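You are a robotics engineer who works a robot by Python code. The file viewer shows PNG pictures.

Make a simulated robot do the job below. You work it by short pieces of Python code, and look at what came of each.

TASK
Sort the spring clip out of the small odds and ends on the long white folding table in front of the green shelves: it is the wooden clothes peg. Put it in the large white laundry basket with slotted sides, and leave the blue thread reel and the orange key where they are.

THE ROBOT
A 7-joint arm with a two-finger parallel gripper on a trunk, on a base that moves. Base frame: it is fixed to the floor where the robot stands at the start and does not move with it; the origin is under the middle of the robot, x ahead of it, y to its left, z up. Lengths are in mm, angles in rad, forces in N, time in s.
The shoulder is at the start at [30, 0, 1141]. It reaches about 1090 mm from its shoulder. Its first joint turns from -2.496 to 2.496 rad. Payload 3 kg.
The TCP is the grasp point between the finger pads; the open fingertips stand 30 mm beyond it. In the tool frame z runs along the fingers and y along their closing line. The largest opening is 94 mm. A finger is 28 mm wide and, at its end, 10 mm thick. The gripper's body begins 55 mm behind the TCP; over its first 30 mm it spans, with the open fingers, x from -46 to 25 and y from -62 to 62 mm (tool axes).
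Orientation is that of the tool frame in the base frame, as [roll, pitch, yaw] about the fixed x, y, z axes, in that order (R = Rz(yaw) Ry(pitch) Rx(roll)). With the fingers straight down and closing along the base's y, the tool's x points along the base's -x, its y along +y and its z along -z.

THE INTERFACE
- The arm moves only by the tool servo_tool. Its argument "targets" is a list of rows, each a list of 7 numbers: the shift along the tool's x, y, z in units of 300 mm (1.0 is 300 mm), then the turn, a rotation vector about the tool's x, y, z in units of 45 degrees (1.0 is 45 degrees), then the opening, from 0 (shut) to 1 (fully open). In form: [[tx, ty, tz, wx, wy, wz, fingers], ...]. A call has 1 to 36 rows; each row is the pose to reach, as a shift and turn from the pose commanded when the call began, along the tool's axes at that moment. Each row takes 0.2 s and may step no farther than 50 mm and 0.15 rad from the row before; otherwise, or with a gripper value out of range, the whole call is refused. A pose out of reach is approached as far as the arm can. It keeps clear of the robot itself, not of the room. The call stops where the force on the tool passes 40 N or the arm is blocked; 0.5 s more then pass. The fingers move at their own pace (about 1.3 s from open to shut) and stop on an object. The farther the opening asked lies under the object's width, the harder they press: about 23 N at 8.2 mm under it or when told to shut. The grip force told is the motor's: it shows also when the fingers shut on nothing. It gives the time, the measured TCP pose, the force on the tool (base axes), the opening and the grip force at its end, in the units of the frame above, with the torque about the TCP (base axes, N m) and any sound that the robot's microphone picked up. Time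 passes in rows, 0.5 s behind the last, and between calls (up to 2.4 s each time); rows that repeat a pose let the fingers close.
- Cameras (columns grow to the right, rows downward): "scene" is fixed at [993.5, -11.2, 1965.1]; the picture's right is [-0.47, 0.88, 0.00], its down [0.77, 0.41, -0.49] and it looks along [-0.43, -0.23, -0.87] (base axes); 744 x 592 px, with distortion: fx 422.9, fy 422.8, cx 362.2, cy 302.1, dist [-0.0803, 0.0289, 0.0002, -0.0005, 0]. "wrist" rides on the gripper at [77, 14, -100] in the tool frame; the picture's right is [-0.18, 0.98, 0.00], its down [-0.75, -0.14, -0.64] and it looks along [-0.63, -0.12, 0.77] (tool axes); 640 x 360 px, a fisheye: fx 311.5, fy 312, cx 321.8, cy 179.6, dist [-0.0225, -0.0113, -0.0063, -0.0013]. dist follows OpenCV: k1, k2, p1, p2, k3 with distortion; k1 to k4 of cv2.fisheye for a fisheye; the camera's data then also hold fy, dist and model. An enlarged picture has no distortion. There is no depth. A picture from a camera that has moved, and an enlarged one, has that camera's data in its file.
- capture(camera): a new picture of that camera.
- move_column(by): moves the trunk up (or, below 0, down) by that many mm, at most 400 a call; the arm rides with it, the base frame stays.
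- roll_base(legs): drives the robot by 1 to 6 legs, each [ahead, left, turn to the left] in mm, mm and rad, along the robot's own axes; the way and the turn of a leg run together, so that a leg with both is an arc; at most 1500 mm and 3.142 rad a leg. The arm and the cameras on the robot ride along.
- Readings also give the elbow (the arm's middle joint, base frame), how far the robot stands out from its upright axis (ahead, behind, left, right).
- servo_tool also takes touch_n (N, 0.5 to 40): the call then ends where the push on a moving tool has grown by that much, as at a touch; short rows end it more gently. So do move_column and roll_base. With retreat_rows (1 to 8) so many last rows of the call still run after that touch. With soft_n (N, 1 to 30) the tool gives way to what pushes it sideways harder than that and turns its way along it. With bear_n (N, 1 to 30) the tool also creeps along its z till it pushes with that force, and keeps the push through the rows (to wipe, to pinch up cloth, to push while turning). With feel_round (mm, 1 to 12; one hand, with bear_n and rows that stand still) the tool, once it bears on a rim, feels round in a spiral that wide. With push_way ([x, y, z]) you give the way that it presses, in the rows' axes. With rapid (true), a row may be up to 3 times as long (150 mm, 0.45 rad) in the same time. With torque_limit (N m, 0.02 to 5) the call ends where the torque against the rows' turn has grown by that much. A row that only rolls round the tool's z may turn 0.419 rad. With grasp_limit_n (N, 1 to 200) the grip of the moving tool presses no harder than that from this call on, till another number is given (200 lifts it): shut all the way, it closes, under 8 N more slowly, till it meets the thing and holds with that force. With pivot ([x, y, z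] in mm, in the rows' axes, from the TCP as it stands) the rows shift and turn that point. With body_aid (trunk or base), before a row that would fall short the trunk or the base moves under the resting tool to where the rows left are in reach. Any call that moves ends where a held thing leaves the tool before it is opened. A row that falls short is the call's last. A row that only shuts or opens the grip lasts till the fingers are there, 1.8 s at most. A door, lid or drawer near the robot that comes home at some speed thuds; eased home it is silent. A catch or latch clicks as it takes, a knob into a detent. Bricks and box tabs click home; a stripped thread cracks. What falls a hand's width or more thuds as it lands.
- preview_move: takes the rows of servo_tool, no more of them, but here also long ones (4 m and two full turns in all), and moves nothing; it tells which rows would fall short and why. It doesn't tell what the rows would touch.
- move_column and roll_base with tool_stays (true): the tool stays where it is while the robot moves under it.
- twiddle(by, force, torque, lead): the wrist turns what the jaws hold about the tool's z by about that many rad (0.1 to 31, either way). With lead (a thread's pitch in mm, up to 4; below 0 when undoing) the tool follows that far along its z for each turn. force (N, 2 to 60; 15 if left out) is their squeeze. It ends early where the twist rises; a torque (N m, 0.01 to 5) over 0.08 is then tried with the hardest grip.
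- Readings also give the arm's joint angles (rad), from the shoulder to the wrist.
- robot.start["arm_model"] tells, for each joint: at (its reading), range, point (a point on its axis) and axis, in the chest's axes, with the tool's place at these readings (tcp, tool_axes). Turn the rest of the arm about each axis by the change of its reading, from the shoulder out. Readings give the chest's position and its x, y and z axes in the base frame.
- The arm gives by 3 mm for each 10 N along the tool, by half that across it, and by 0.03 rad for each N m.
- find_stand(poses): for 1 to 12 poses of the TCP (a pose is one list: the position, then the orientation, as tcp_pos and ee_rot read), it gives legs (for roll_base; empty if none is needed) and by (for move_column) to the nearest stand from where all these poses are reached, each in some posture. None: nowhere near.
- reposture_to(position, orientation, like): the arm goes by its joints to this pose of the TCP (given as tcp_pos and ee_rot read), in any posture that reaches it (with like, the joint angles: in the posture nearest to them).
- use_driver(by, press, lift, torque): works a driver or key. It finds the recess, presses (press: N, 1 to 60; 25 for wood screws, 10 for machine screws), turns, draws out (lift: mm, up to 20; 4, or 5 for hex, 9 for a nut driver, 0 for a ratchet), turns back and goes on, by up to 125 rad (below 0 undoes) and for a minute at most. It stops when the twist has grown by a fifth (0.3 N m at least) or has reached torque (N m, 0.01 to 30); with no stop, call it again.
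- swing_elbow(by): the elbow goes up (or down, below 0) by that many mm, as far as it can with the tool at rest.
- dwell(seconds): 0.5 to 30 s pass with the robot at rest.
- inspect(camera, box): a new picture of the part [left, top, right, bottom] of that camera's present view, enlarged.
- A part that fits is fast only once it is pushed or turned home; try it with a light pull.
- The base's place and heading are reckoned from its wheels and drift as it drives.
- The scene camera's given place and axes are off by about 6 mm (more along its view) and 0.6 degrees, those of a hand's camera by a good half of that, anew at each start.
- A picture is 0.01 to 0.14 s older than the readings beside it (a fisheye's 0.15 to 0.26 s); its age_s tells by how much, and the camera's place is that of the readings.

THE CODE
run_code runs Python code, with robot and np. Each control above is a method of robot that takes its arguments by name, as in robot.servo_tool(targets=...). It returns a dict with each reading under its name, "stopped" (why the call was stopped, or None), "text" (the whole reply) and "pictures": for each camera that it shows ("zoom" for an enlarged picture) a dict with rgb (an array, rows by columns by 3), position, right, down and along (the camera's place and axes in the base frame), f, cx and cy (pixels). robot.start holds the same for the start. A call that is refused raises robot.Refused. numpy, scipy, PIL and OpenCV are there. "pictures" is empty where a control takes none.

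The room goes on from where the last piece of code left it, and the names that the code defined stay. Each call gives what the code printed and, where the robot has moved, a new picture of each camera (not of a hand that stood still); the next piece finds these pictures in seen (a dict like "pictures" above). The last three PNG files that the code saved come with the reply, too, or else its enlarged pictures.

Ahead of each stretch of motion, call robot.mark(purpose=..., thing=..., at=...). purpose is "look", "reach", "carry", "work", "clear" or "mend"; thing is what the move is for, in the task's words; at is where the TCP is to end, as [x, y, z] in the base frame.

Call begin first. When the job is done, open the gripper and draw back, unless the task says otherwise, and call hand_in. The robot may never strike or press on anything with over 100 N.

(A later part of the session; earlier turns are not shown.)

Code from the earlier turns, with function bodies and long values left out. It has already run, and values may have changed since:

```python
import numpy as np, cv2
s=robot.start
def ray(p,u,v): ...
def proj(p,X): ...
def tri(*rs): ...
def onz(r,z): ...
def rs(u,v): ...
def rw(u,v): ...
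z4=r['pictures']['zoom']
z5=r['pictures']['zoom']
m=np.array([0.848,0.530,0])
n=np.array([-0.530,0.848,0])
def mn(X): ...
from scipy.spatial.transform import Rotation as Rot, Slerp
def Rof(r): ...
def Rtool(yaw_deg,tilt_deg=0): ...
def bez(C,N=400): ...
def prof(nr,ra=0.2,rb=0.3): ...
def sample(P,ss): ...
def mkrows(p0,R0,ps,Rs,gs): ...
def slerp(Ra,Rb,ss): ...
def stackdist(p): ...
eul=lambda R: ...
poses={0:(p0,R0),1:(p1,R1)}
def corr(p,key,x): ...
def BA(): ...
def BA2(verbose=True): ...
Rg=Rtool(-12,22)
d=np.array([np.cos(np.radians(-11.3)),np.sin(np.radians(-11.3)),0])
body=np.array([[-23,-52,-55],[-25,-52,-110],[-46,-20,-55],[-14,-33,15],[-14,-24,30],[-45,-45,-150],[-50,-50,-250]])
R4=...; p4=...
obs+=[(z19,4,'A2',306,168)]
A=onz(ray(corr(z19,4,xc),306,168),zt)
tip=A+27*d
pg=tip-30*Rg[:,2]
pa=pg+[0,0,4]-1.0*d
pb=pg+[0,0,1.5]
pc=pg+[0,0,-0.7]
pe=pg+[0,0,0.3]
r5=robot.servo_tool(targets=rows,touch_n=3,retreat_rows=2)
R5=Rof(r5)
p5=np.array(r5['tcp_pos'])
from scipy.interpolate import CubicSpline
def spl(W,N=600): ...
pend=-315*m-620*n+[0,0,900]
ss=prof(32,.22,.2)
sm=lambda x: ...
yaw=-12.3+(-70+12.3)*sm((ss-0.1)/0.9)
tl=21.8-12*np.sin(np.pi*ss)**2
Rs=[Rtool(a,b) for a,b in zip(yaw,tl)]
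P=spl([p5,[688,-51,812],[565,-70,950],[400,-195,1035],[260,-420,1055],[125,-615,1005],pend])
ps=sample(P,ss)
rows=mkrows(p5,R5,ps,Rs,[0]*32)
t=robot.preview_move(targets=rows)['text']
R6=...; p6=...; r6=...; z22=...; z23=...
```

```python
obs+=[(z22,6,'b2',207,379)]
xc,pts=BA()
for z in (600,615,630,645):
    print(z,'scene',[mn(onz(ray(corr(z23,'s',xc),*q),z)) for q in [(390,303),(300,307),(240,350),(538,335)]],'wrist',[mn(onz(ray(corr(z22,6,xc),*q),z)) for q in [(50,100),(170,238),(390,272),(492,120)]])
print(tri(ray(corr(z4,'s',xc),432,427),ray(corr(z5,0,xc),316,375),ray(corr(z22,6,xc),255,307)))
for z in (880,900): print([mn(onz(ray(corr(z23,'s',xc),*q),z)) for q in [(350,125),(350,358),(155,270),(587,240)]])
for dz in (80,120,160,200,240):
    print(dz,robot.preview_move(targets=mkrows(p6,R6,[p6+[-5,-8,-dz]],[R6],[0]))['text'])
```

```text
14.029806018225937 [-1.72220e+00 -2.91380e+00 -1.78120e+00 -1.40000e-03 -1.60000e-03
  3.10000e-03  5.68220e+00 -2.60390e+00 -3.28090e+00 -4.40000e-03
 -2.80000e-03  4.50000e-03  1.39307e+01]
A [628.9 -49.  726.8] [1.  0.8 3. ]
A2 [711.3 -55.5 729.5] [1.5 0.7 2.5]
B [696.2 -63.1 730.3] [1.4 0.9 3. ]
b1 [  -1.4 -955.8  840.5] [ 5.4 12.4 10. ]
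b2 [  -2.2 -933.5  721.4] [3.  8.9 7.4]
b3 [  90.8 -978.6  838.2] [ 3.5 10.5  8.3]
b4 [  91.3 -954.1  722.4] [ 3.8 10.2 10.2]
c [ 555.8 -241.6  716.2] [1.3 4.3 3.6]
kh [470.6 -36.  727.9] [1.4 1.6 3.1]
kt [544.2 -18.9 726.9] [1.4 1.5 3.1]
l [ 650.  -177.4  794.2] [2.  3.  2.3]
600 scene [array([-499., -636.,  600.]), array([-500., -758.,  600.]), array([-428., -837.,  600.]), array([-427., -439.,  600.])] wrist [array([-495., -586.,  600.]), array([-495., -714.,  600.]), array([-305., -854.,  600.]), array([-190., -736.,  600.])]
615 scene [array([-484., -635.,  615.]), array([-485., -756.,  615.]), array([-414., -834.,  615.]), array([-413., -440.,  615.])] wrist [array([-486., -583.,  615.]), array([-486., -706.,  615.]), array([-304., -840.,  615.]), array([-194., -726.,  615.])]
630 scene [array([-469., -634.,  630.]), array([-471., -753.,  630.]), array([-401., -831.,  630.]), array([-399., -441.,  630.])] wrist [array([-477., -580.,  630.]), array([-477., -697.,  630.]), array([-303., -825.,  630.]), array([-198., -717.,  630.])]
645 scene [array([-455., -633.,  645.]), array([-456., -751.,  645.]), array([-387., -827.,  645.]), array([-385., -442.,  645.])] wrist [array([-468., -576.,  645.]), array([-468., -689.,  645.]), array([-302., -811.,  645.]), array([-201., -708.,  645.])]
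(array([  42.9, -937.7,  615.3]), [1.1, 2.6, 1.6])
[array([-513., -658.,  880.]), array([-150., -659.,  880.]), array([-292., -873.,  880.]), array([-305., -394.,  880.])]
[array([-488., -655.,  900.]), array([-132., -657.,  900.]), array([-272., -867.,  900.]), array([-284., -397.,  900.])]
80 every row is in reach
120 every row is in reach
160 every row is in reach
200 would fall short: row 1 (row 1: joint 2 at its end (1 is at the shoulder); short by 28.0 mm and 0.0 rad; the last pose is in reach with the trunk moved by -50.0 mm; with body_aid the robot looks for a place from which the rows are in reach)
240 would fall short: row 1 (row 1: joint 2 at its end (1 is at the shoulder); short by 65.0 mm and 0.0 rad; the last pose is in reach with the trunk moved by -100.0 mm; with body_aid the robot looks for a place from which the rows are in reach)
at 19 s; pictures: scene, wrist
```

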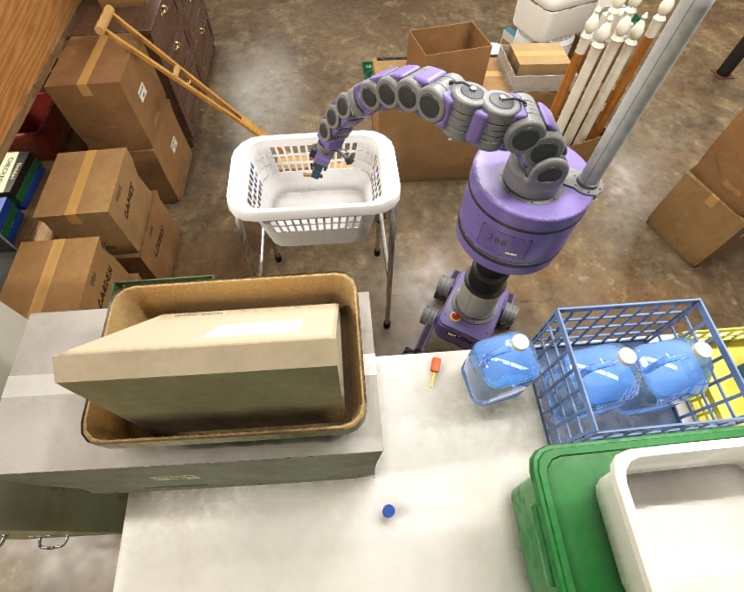

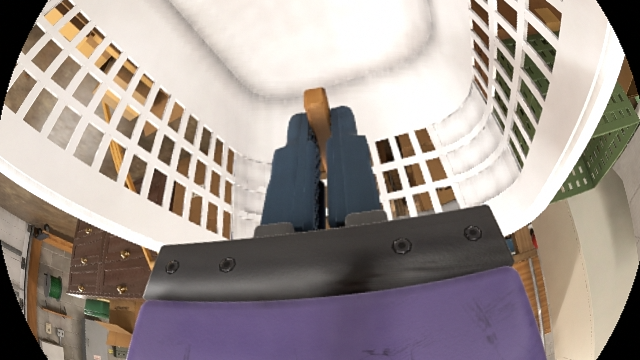

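```python
am=s['arm_model']
def fk(r):
    pts_=[np.array(p,float) for p in am['point']]+[np.array(am['tcp'],float)];ax=[np.array(a,float) for a in am['axis']]
    for i in range(7):
        Rr=Rot.from_rotvec(ax[i]*(r['joint angles'][i]-am['at'][i]))
        for j in range(i+1,8): pts_[j]=pts_[i]+Rr.apply(pts_[j]-pts_[i])
        for j in range(i+1,7): ax[j]=Rr.apply(ax[j])
    return [np.array(r['chest position'])+np.array(r['chest axes']).T@p for p in pts_]
L=fk(r6);print([mn(q) for q in L])
robot.mark(purpose='carry',thing='wooden clothes peg',at=[62.,-692.,648.])
r7=robot.move_column(by=-200);print(r7['text'])
R7=Rof(r7);p7=np.array(r7['tcp_pos']);poses[7]=(p7,R7)
z24=robot.inspect(camera='wrist',box=[100,0,540,260])['pictures']['zoom']
z25=robot.inspect(camera='scene',box=[210,90,450,290])['pictures']['zoom']
print(z25['position'])
```

```text
[array([  25.,  -16., 1142.]), array([  23.,  -56., 1356.]), array([ -12., -183., 1370.]), array([-169., -340., 1256.]), array([-203., -377., 1210.]), array([-246., -461., 1045.]), array([-250., -482.,  990.]), array([-259., -531.,  864.])]
time: 22.0
tcp_pos: [62.0, -693.7, 695.8]
ee_rot: [3.134, 0.379, 1.922]
force: [0.5, -0.1, 0.8]
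torque: [-0.01, -0.01, 0.01]
width: 8.8
grip_force: 22.4
joint angles: [1.035, 0.489, 0.401, 0.201, 0.291, 0.183, -0.857]
elbow: [52.5, -451.8, 1079.1]
trunk travel left (down, up): [-33.0, 357.0]
robot x, y, heading: [1.0, -0.9, -0.001]
stands out: [300.0, 300.0, 270.0, 720.0]
chest position: [1.4, -4.2, 1026.3]
chest axes: [[1.0, 0.0, -0.0005], [0.0, 1.0, 0.0039], [0.0005, -0.0039, 1.0]]
[ 993.5  -11.2 1965.1]
at 22 s; pictures: scene, wrist, 067_zoom.png, 068_zoom.png
```

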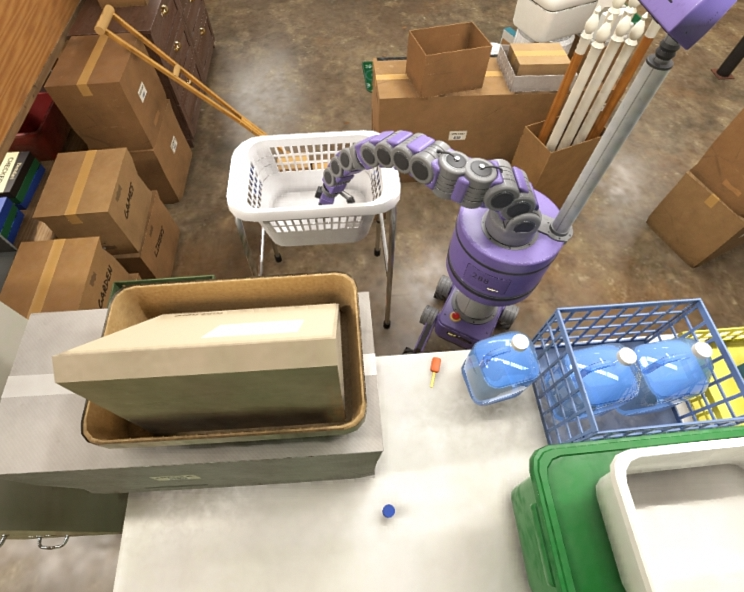

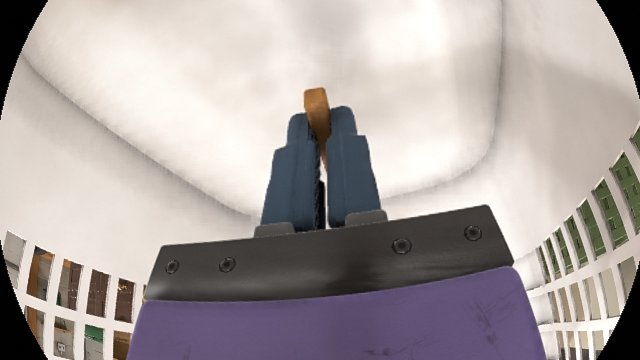

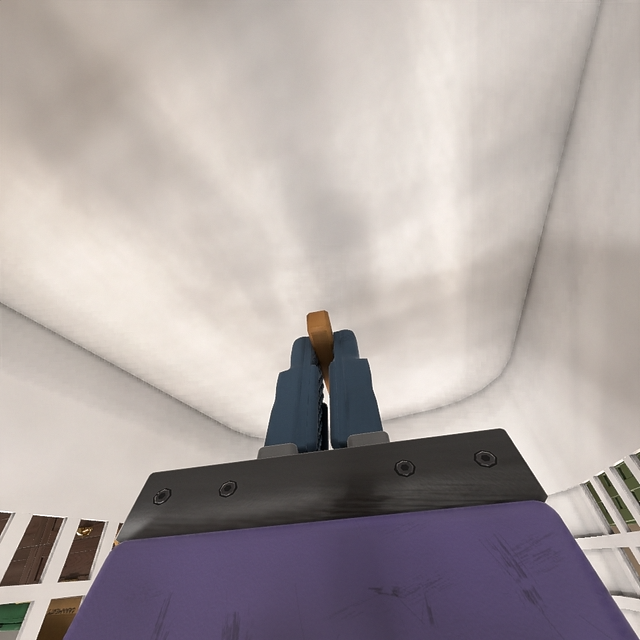

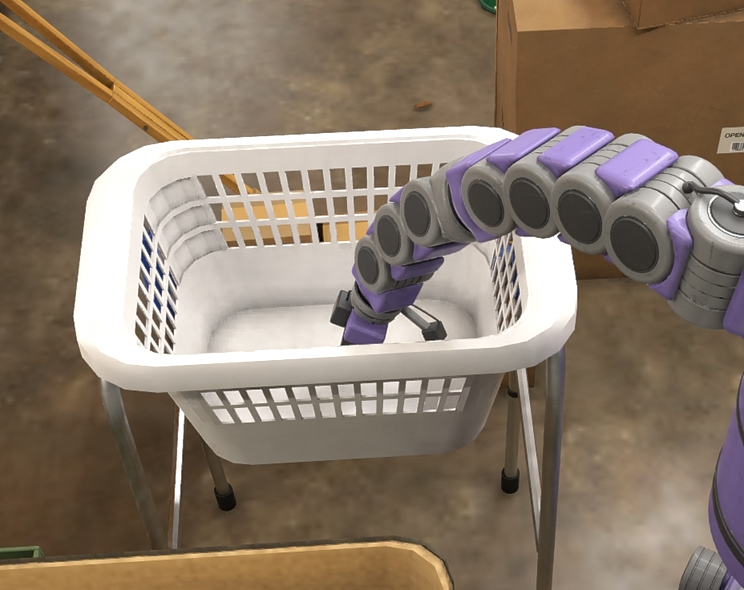

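```python
for z in (600,610,620,630):
    print(z,[mn(onz(ray(corr(z24,7,xc),*q),z)) for q in [(60,337),(420,412),(545,225)]],[mn(onz(ray(corr(z22,6,xc),*q),z)) for q in [(170,238),(390,272),(492,120)]])
pf=p7+[0,-4,-62]
ps=[p7+(pf-p7)*k/13 for k in range(1,14)]
rows=mkrows(p7,R7,ps,[R7]*13,[0]*13)
t=robot.preview_move(targets=rows)['text'];print(t)
if 'every row' in t:
    robot.mark(purpose='carry',thing='wooden clothes peg',at=[62.,-697.,648.])
    r8=robot.servo_tool(targets=rows,touch_n=2.5);print(r8['text'])
    R8=Rof(r8);p8=np.array(r8['tcp_pos'])
    z26=robot.inspect(camera='wrist',box=[230,40,420,230])['pictures']['zoom']
    z27=robot.inspect(camera='scene',box=[210,90,450,290])['pictures']['zoom']
```

```text
600 [array([-513., -601.,  600.]), array([-281., -880.,  600.]), array([-187., -658.,  600.])] [array([-495., -714.,  600.]), array([-305., -854.,  600.]), array([-190., -736.,  600.])]
610 [array([-499., -595.,  610.]), array([-281., -857.,  610.]), array([-193., -649.,  610.])] [array([-489., -709.,  610.]), array([-304., -844.,  610.]), array([-193., -730.,  610.])]
620 [array([-484., -590.,  620.]), array([-281., -835.,  620.]), array([-199., -640.,  620.])] [array([-483., -703.,  620.]), array([-303., -835.,  620.]), array([-195., -723.,  620.])]
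630 [array([-470., -584.,  630.]), array([-281., -812.,  630.]), array([-205., -631.,  630.])] [array([-477., -697.,  630.]), array([-303., -825.,  630.]), array([-198., -717.,  630.])]
every row is in reach
time: 24.5
tcp_pos: [61.5, -696.3, 656.0]
ee_rot: [3.137, 0.378, 1.921]
force: [-0.7, 0.0, 1.1]
torque: [-0.06, -0.01, -0.02]
width: 8.8
grip_force: 23.4
joint angles: [1.063, 0.531, 0.367, 0.182, 0.435, 0.183, -0.918]
elbow: [59.5, -459.8, 1042.0]
joints allow a turn about the tool's z of: [3.84, -2.967]
trunk travel left (down, up): [-34.0, 356.0]
robot x, y, heading: [1.0, -0.9, -0.001]
stands out: [300.0, 300.0, 270.0, 723.0]
chest position: [1.3, -3.9, 1026.3]
chest axes: [[1.0, 0.0, -0.0005], [0.0, 1.0, 0.0036], [0.0005, -0.0036, 1.0]]
stopped in row 10: the force on the tool changed by as much as was asked; the commanded pose now lies on the row's line, as far along as the tool got
at 24 s; pictures: scene, wrist, 072_zoom.png, 073_zoom.png
```

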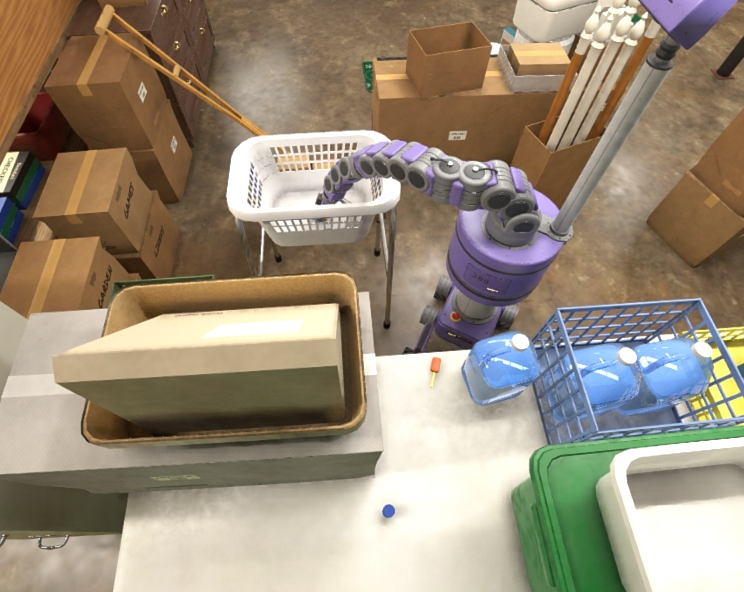

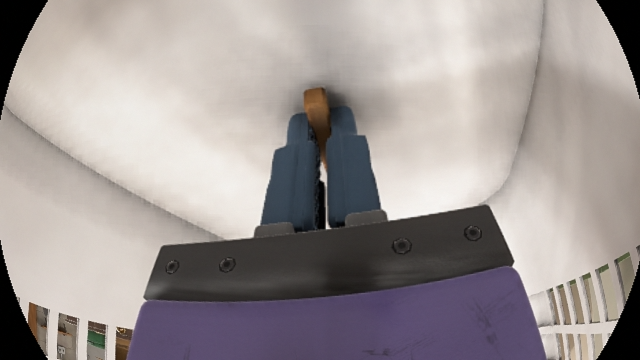

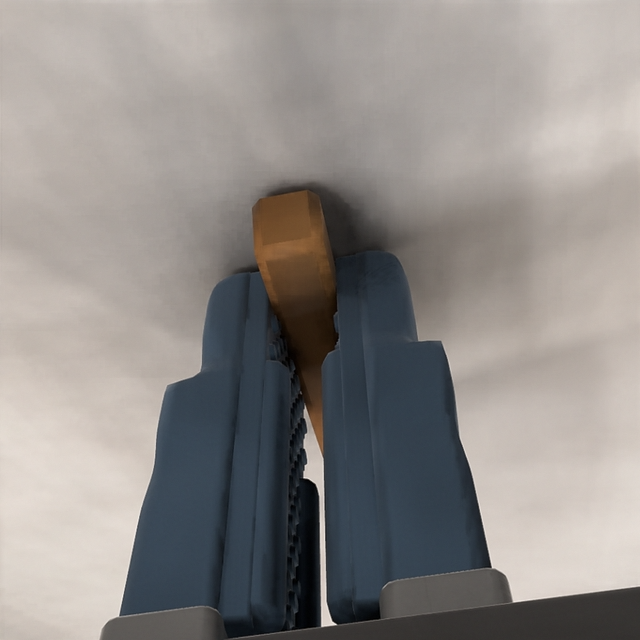

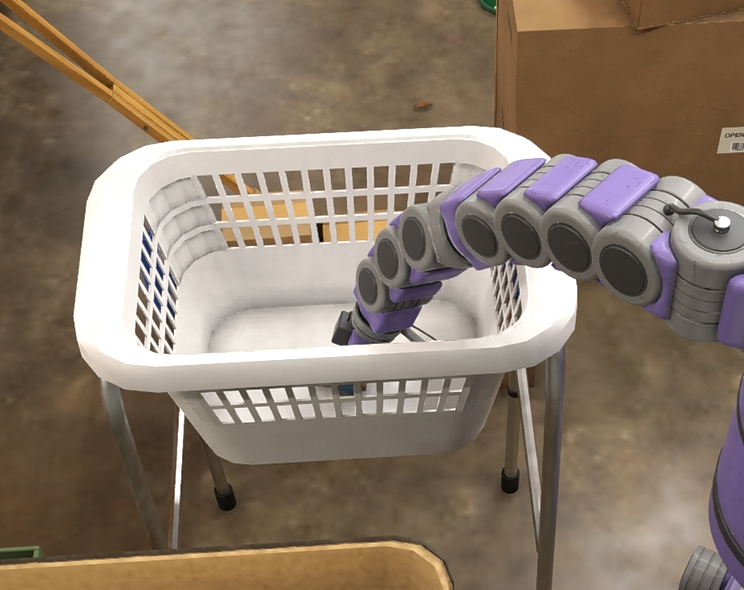

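```python
dd=np.array([np.cos(np.radians(-70)),np.sin(np.radians(-70)),0])
pe=p8-105*dd;pe[2]=1030
P=bez([p8+[0,0,1],p8+[0,0,160]-20*dd,pe]);ss=prof(12,.3,.3)
ps=np.vstack([p8+[0,0,0.5],p8+[0,0,1],p8+[0,0,1.5],sample(P,ss)])
Re=Rtool(-70,11)
Rs=[R8]*3+list(slerp(R8,Re,sm(ss)))
gs=[.3,.4,.45]+list(.5+.5*np.clip(ss*1.5,0,1))
rows=mkrows(p8,R8,ps,Rs,gs)
t=robot.preview_move(targets=rows)['text'];print(t)
if 'every row' in t:
    robot.mark(purpose='clear',thing='wooden clothes peg',at=list(map(float,pe)))
    r9=robot.servo_tool(targets=rows);print(r9['text'])
    W9=robot.capture(camera='wrist')['pictures']['wrist']
    uv=proj(W9,[68,-715,626]);print(uv)
    v0=int(max(0,uv[1]-60))
    robot.inspect(camera='wrist',box=[int(uv[0]-80),v0,int(uv[0]+80),v0+130])
    robot.inspect(camera='scene',box=[210,100,420,280])
    z30=robot.inspect(camera='scene',box=[330,335,560,530])['pictures']['zoom']
```

```text
every row is in reach
time: 28.6
tcp_pos: [25.3, -596.3, 1030.4]
ee_rot: [3.136, 0.196, 1.921]
force: [-1.3, -0.4, -0.2]
torque: [0.03, -0.01, -0.01]
width: 93.6
grip_force: 0.1
joint angles: [1.087, 0.183, 0.422, 0.279, -0.667, 0.384, -0.223]
elbow: [-21.3, -339.2, 1349.0]
joints allow a turn about the tool's z of: [3.316, -2.618]
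trunk travel left (down, up): [-34.0, 356.0]
robot x, y, heading: [1.0, -0.9, -0.001]
stands out: [299.0, 300.0, 270.0, 633.0]
chest position: [-0.6, -2.5, 1026.1]
chest axes: [[1.0, 0.0, -0.0001], [0.0, 1.0, 0.0027], [0.0001, -0.0027, 1.0]]
[325.92560062  34.87027384]
at 29 s; pictures: scene, wrist, 078_zoom.png, 079_zoom.png, 080_zoom.png
```

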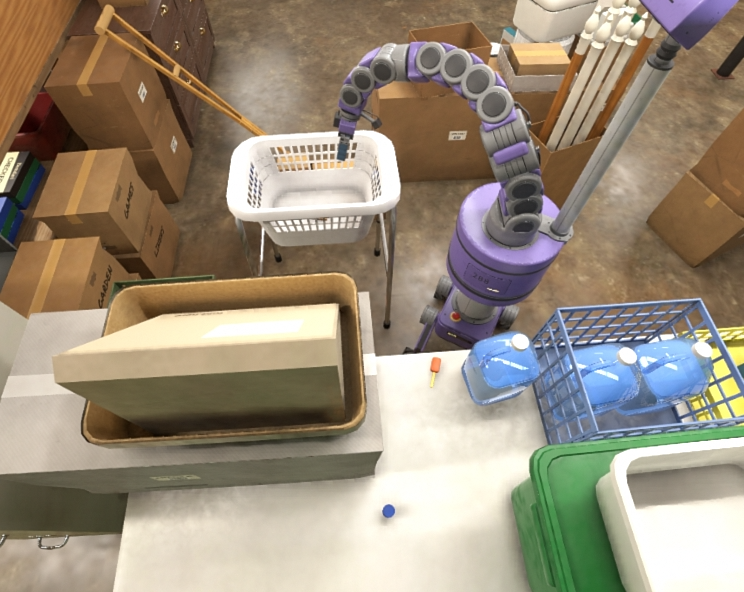

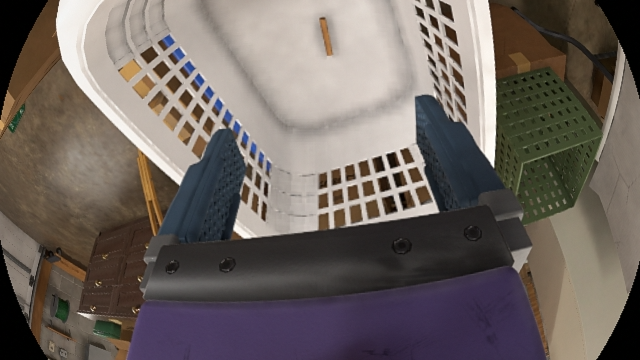

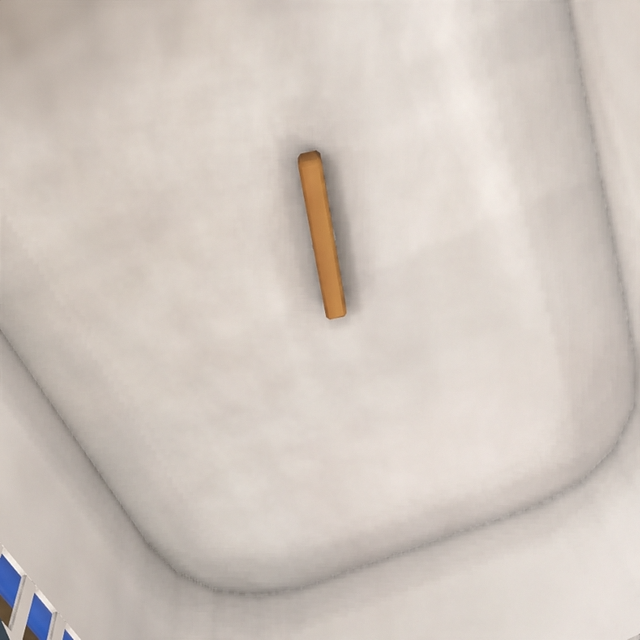

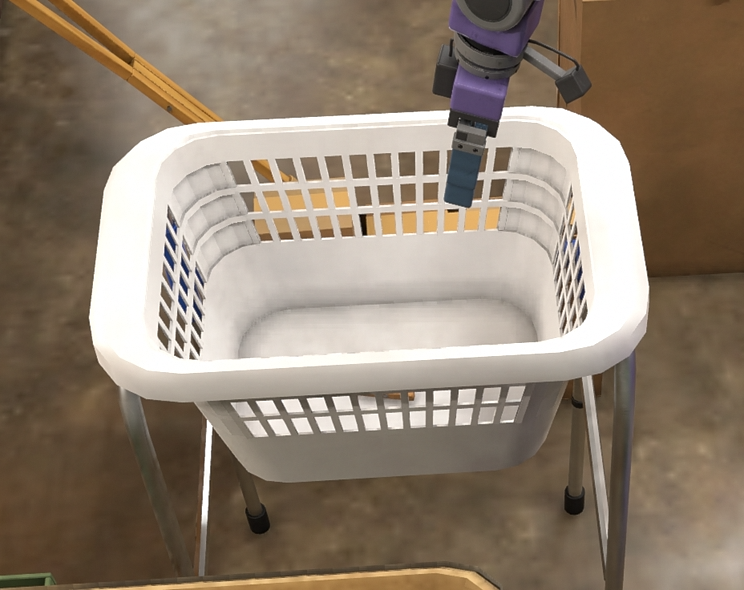

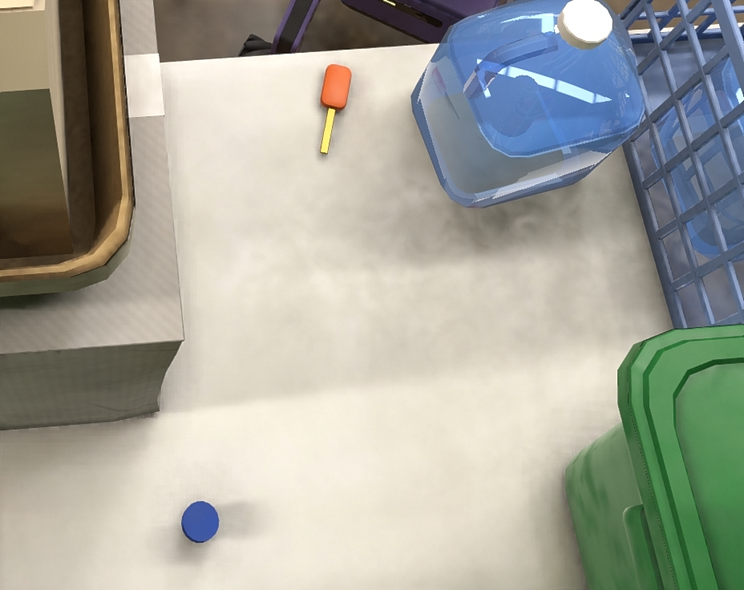

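Request:
hand_in()

```text
Handed in.
```

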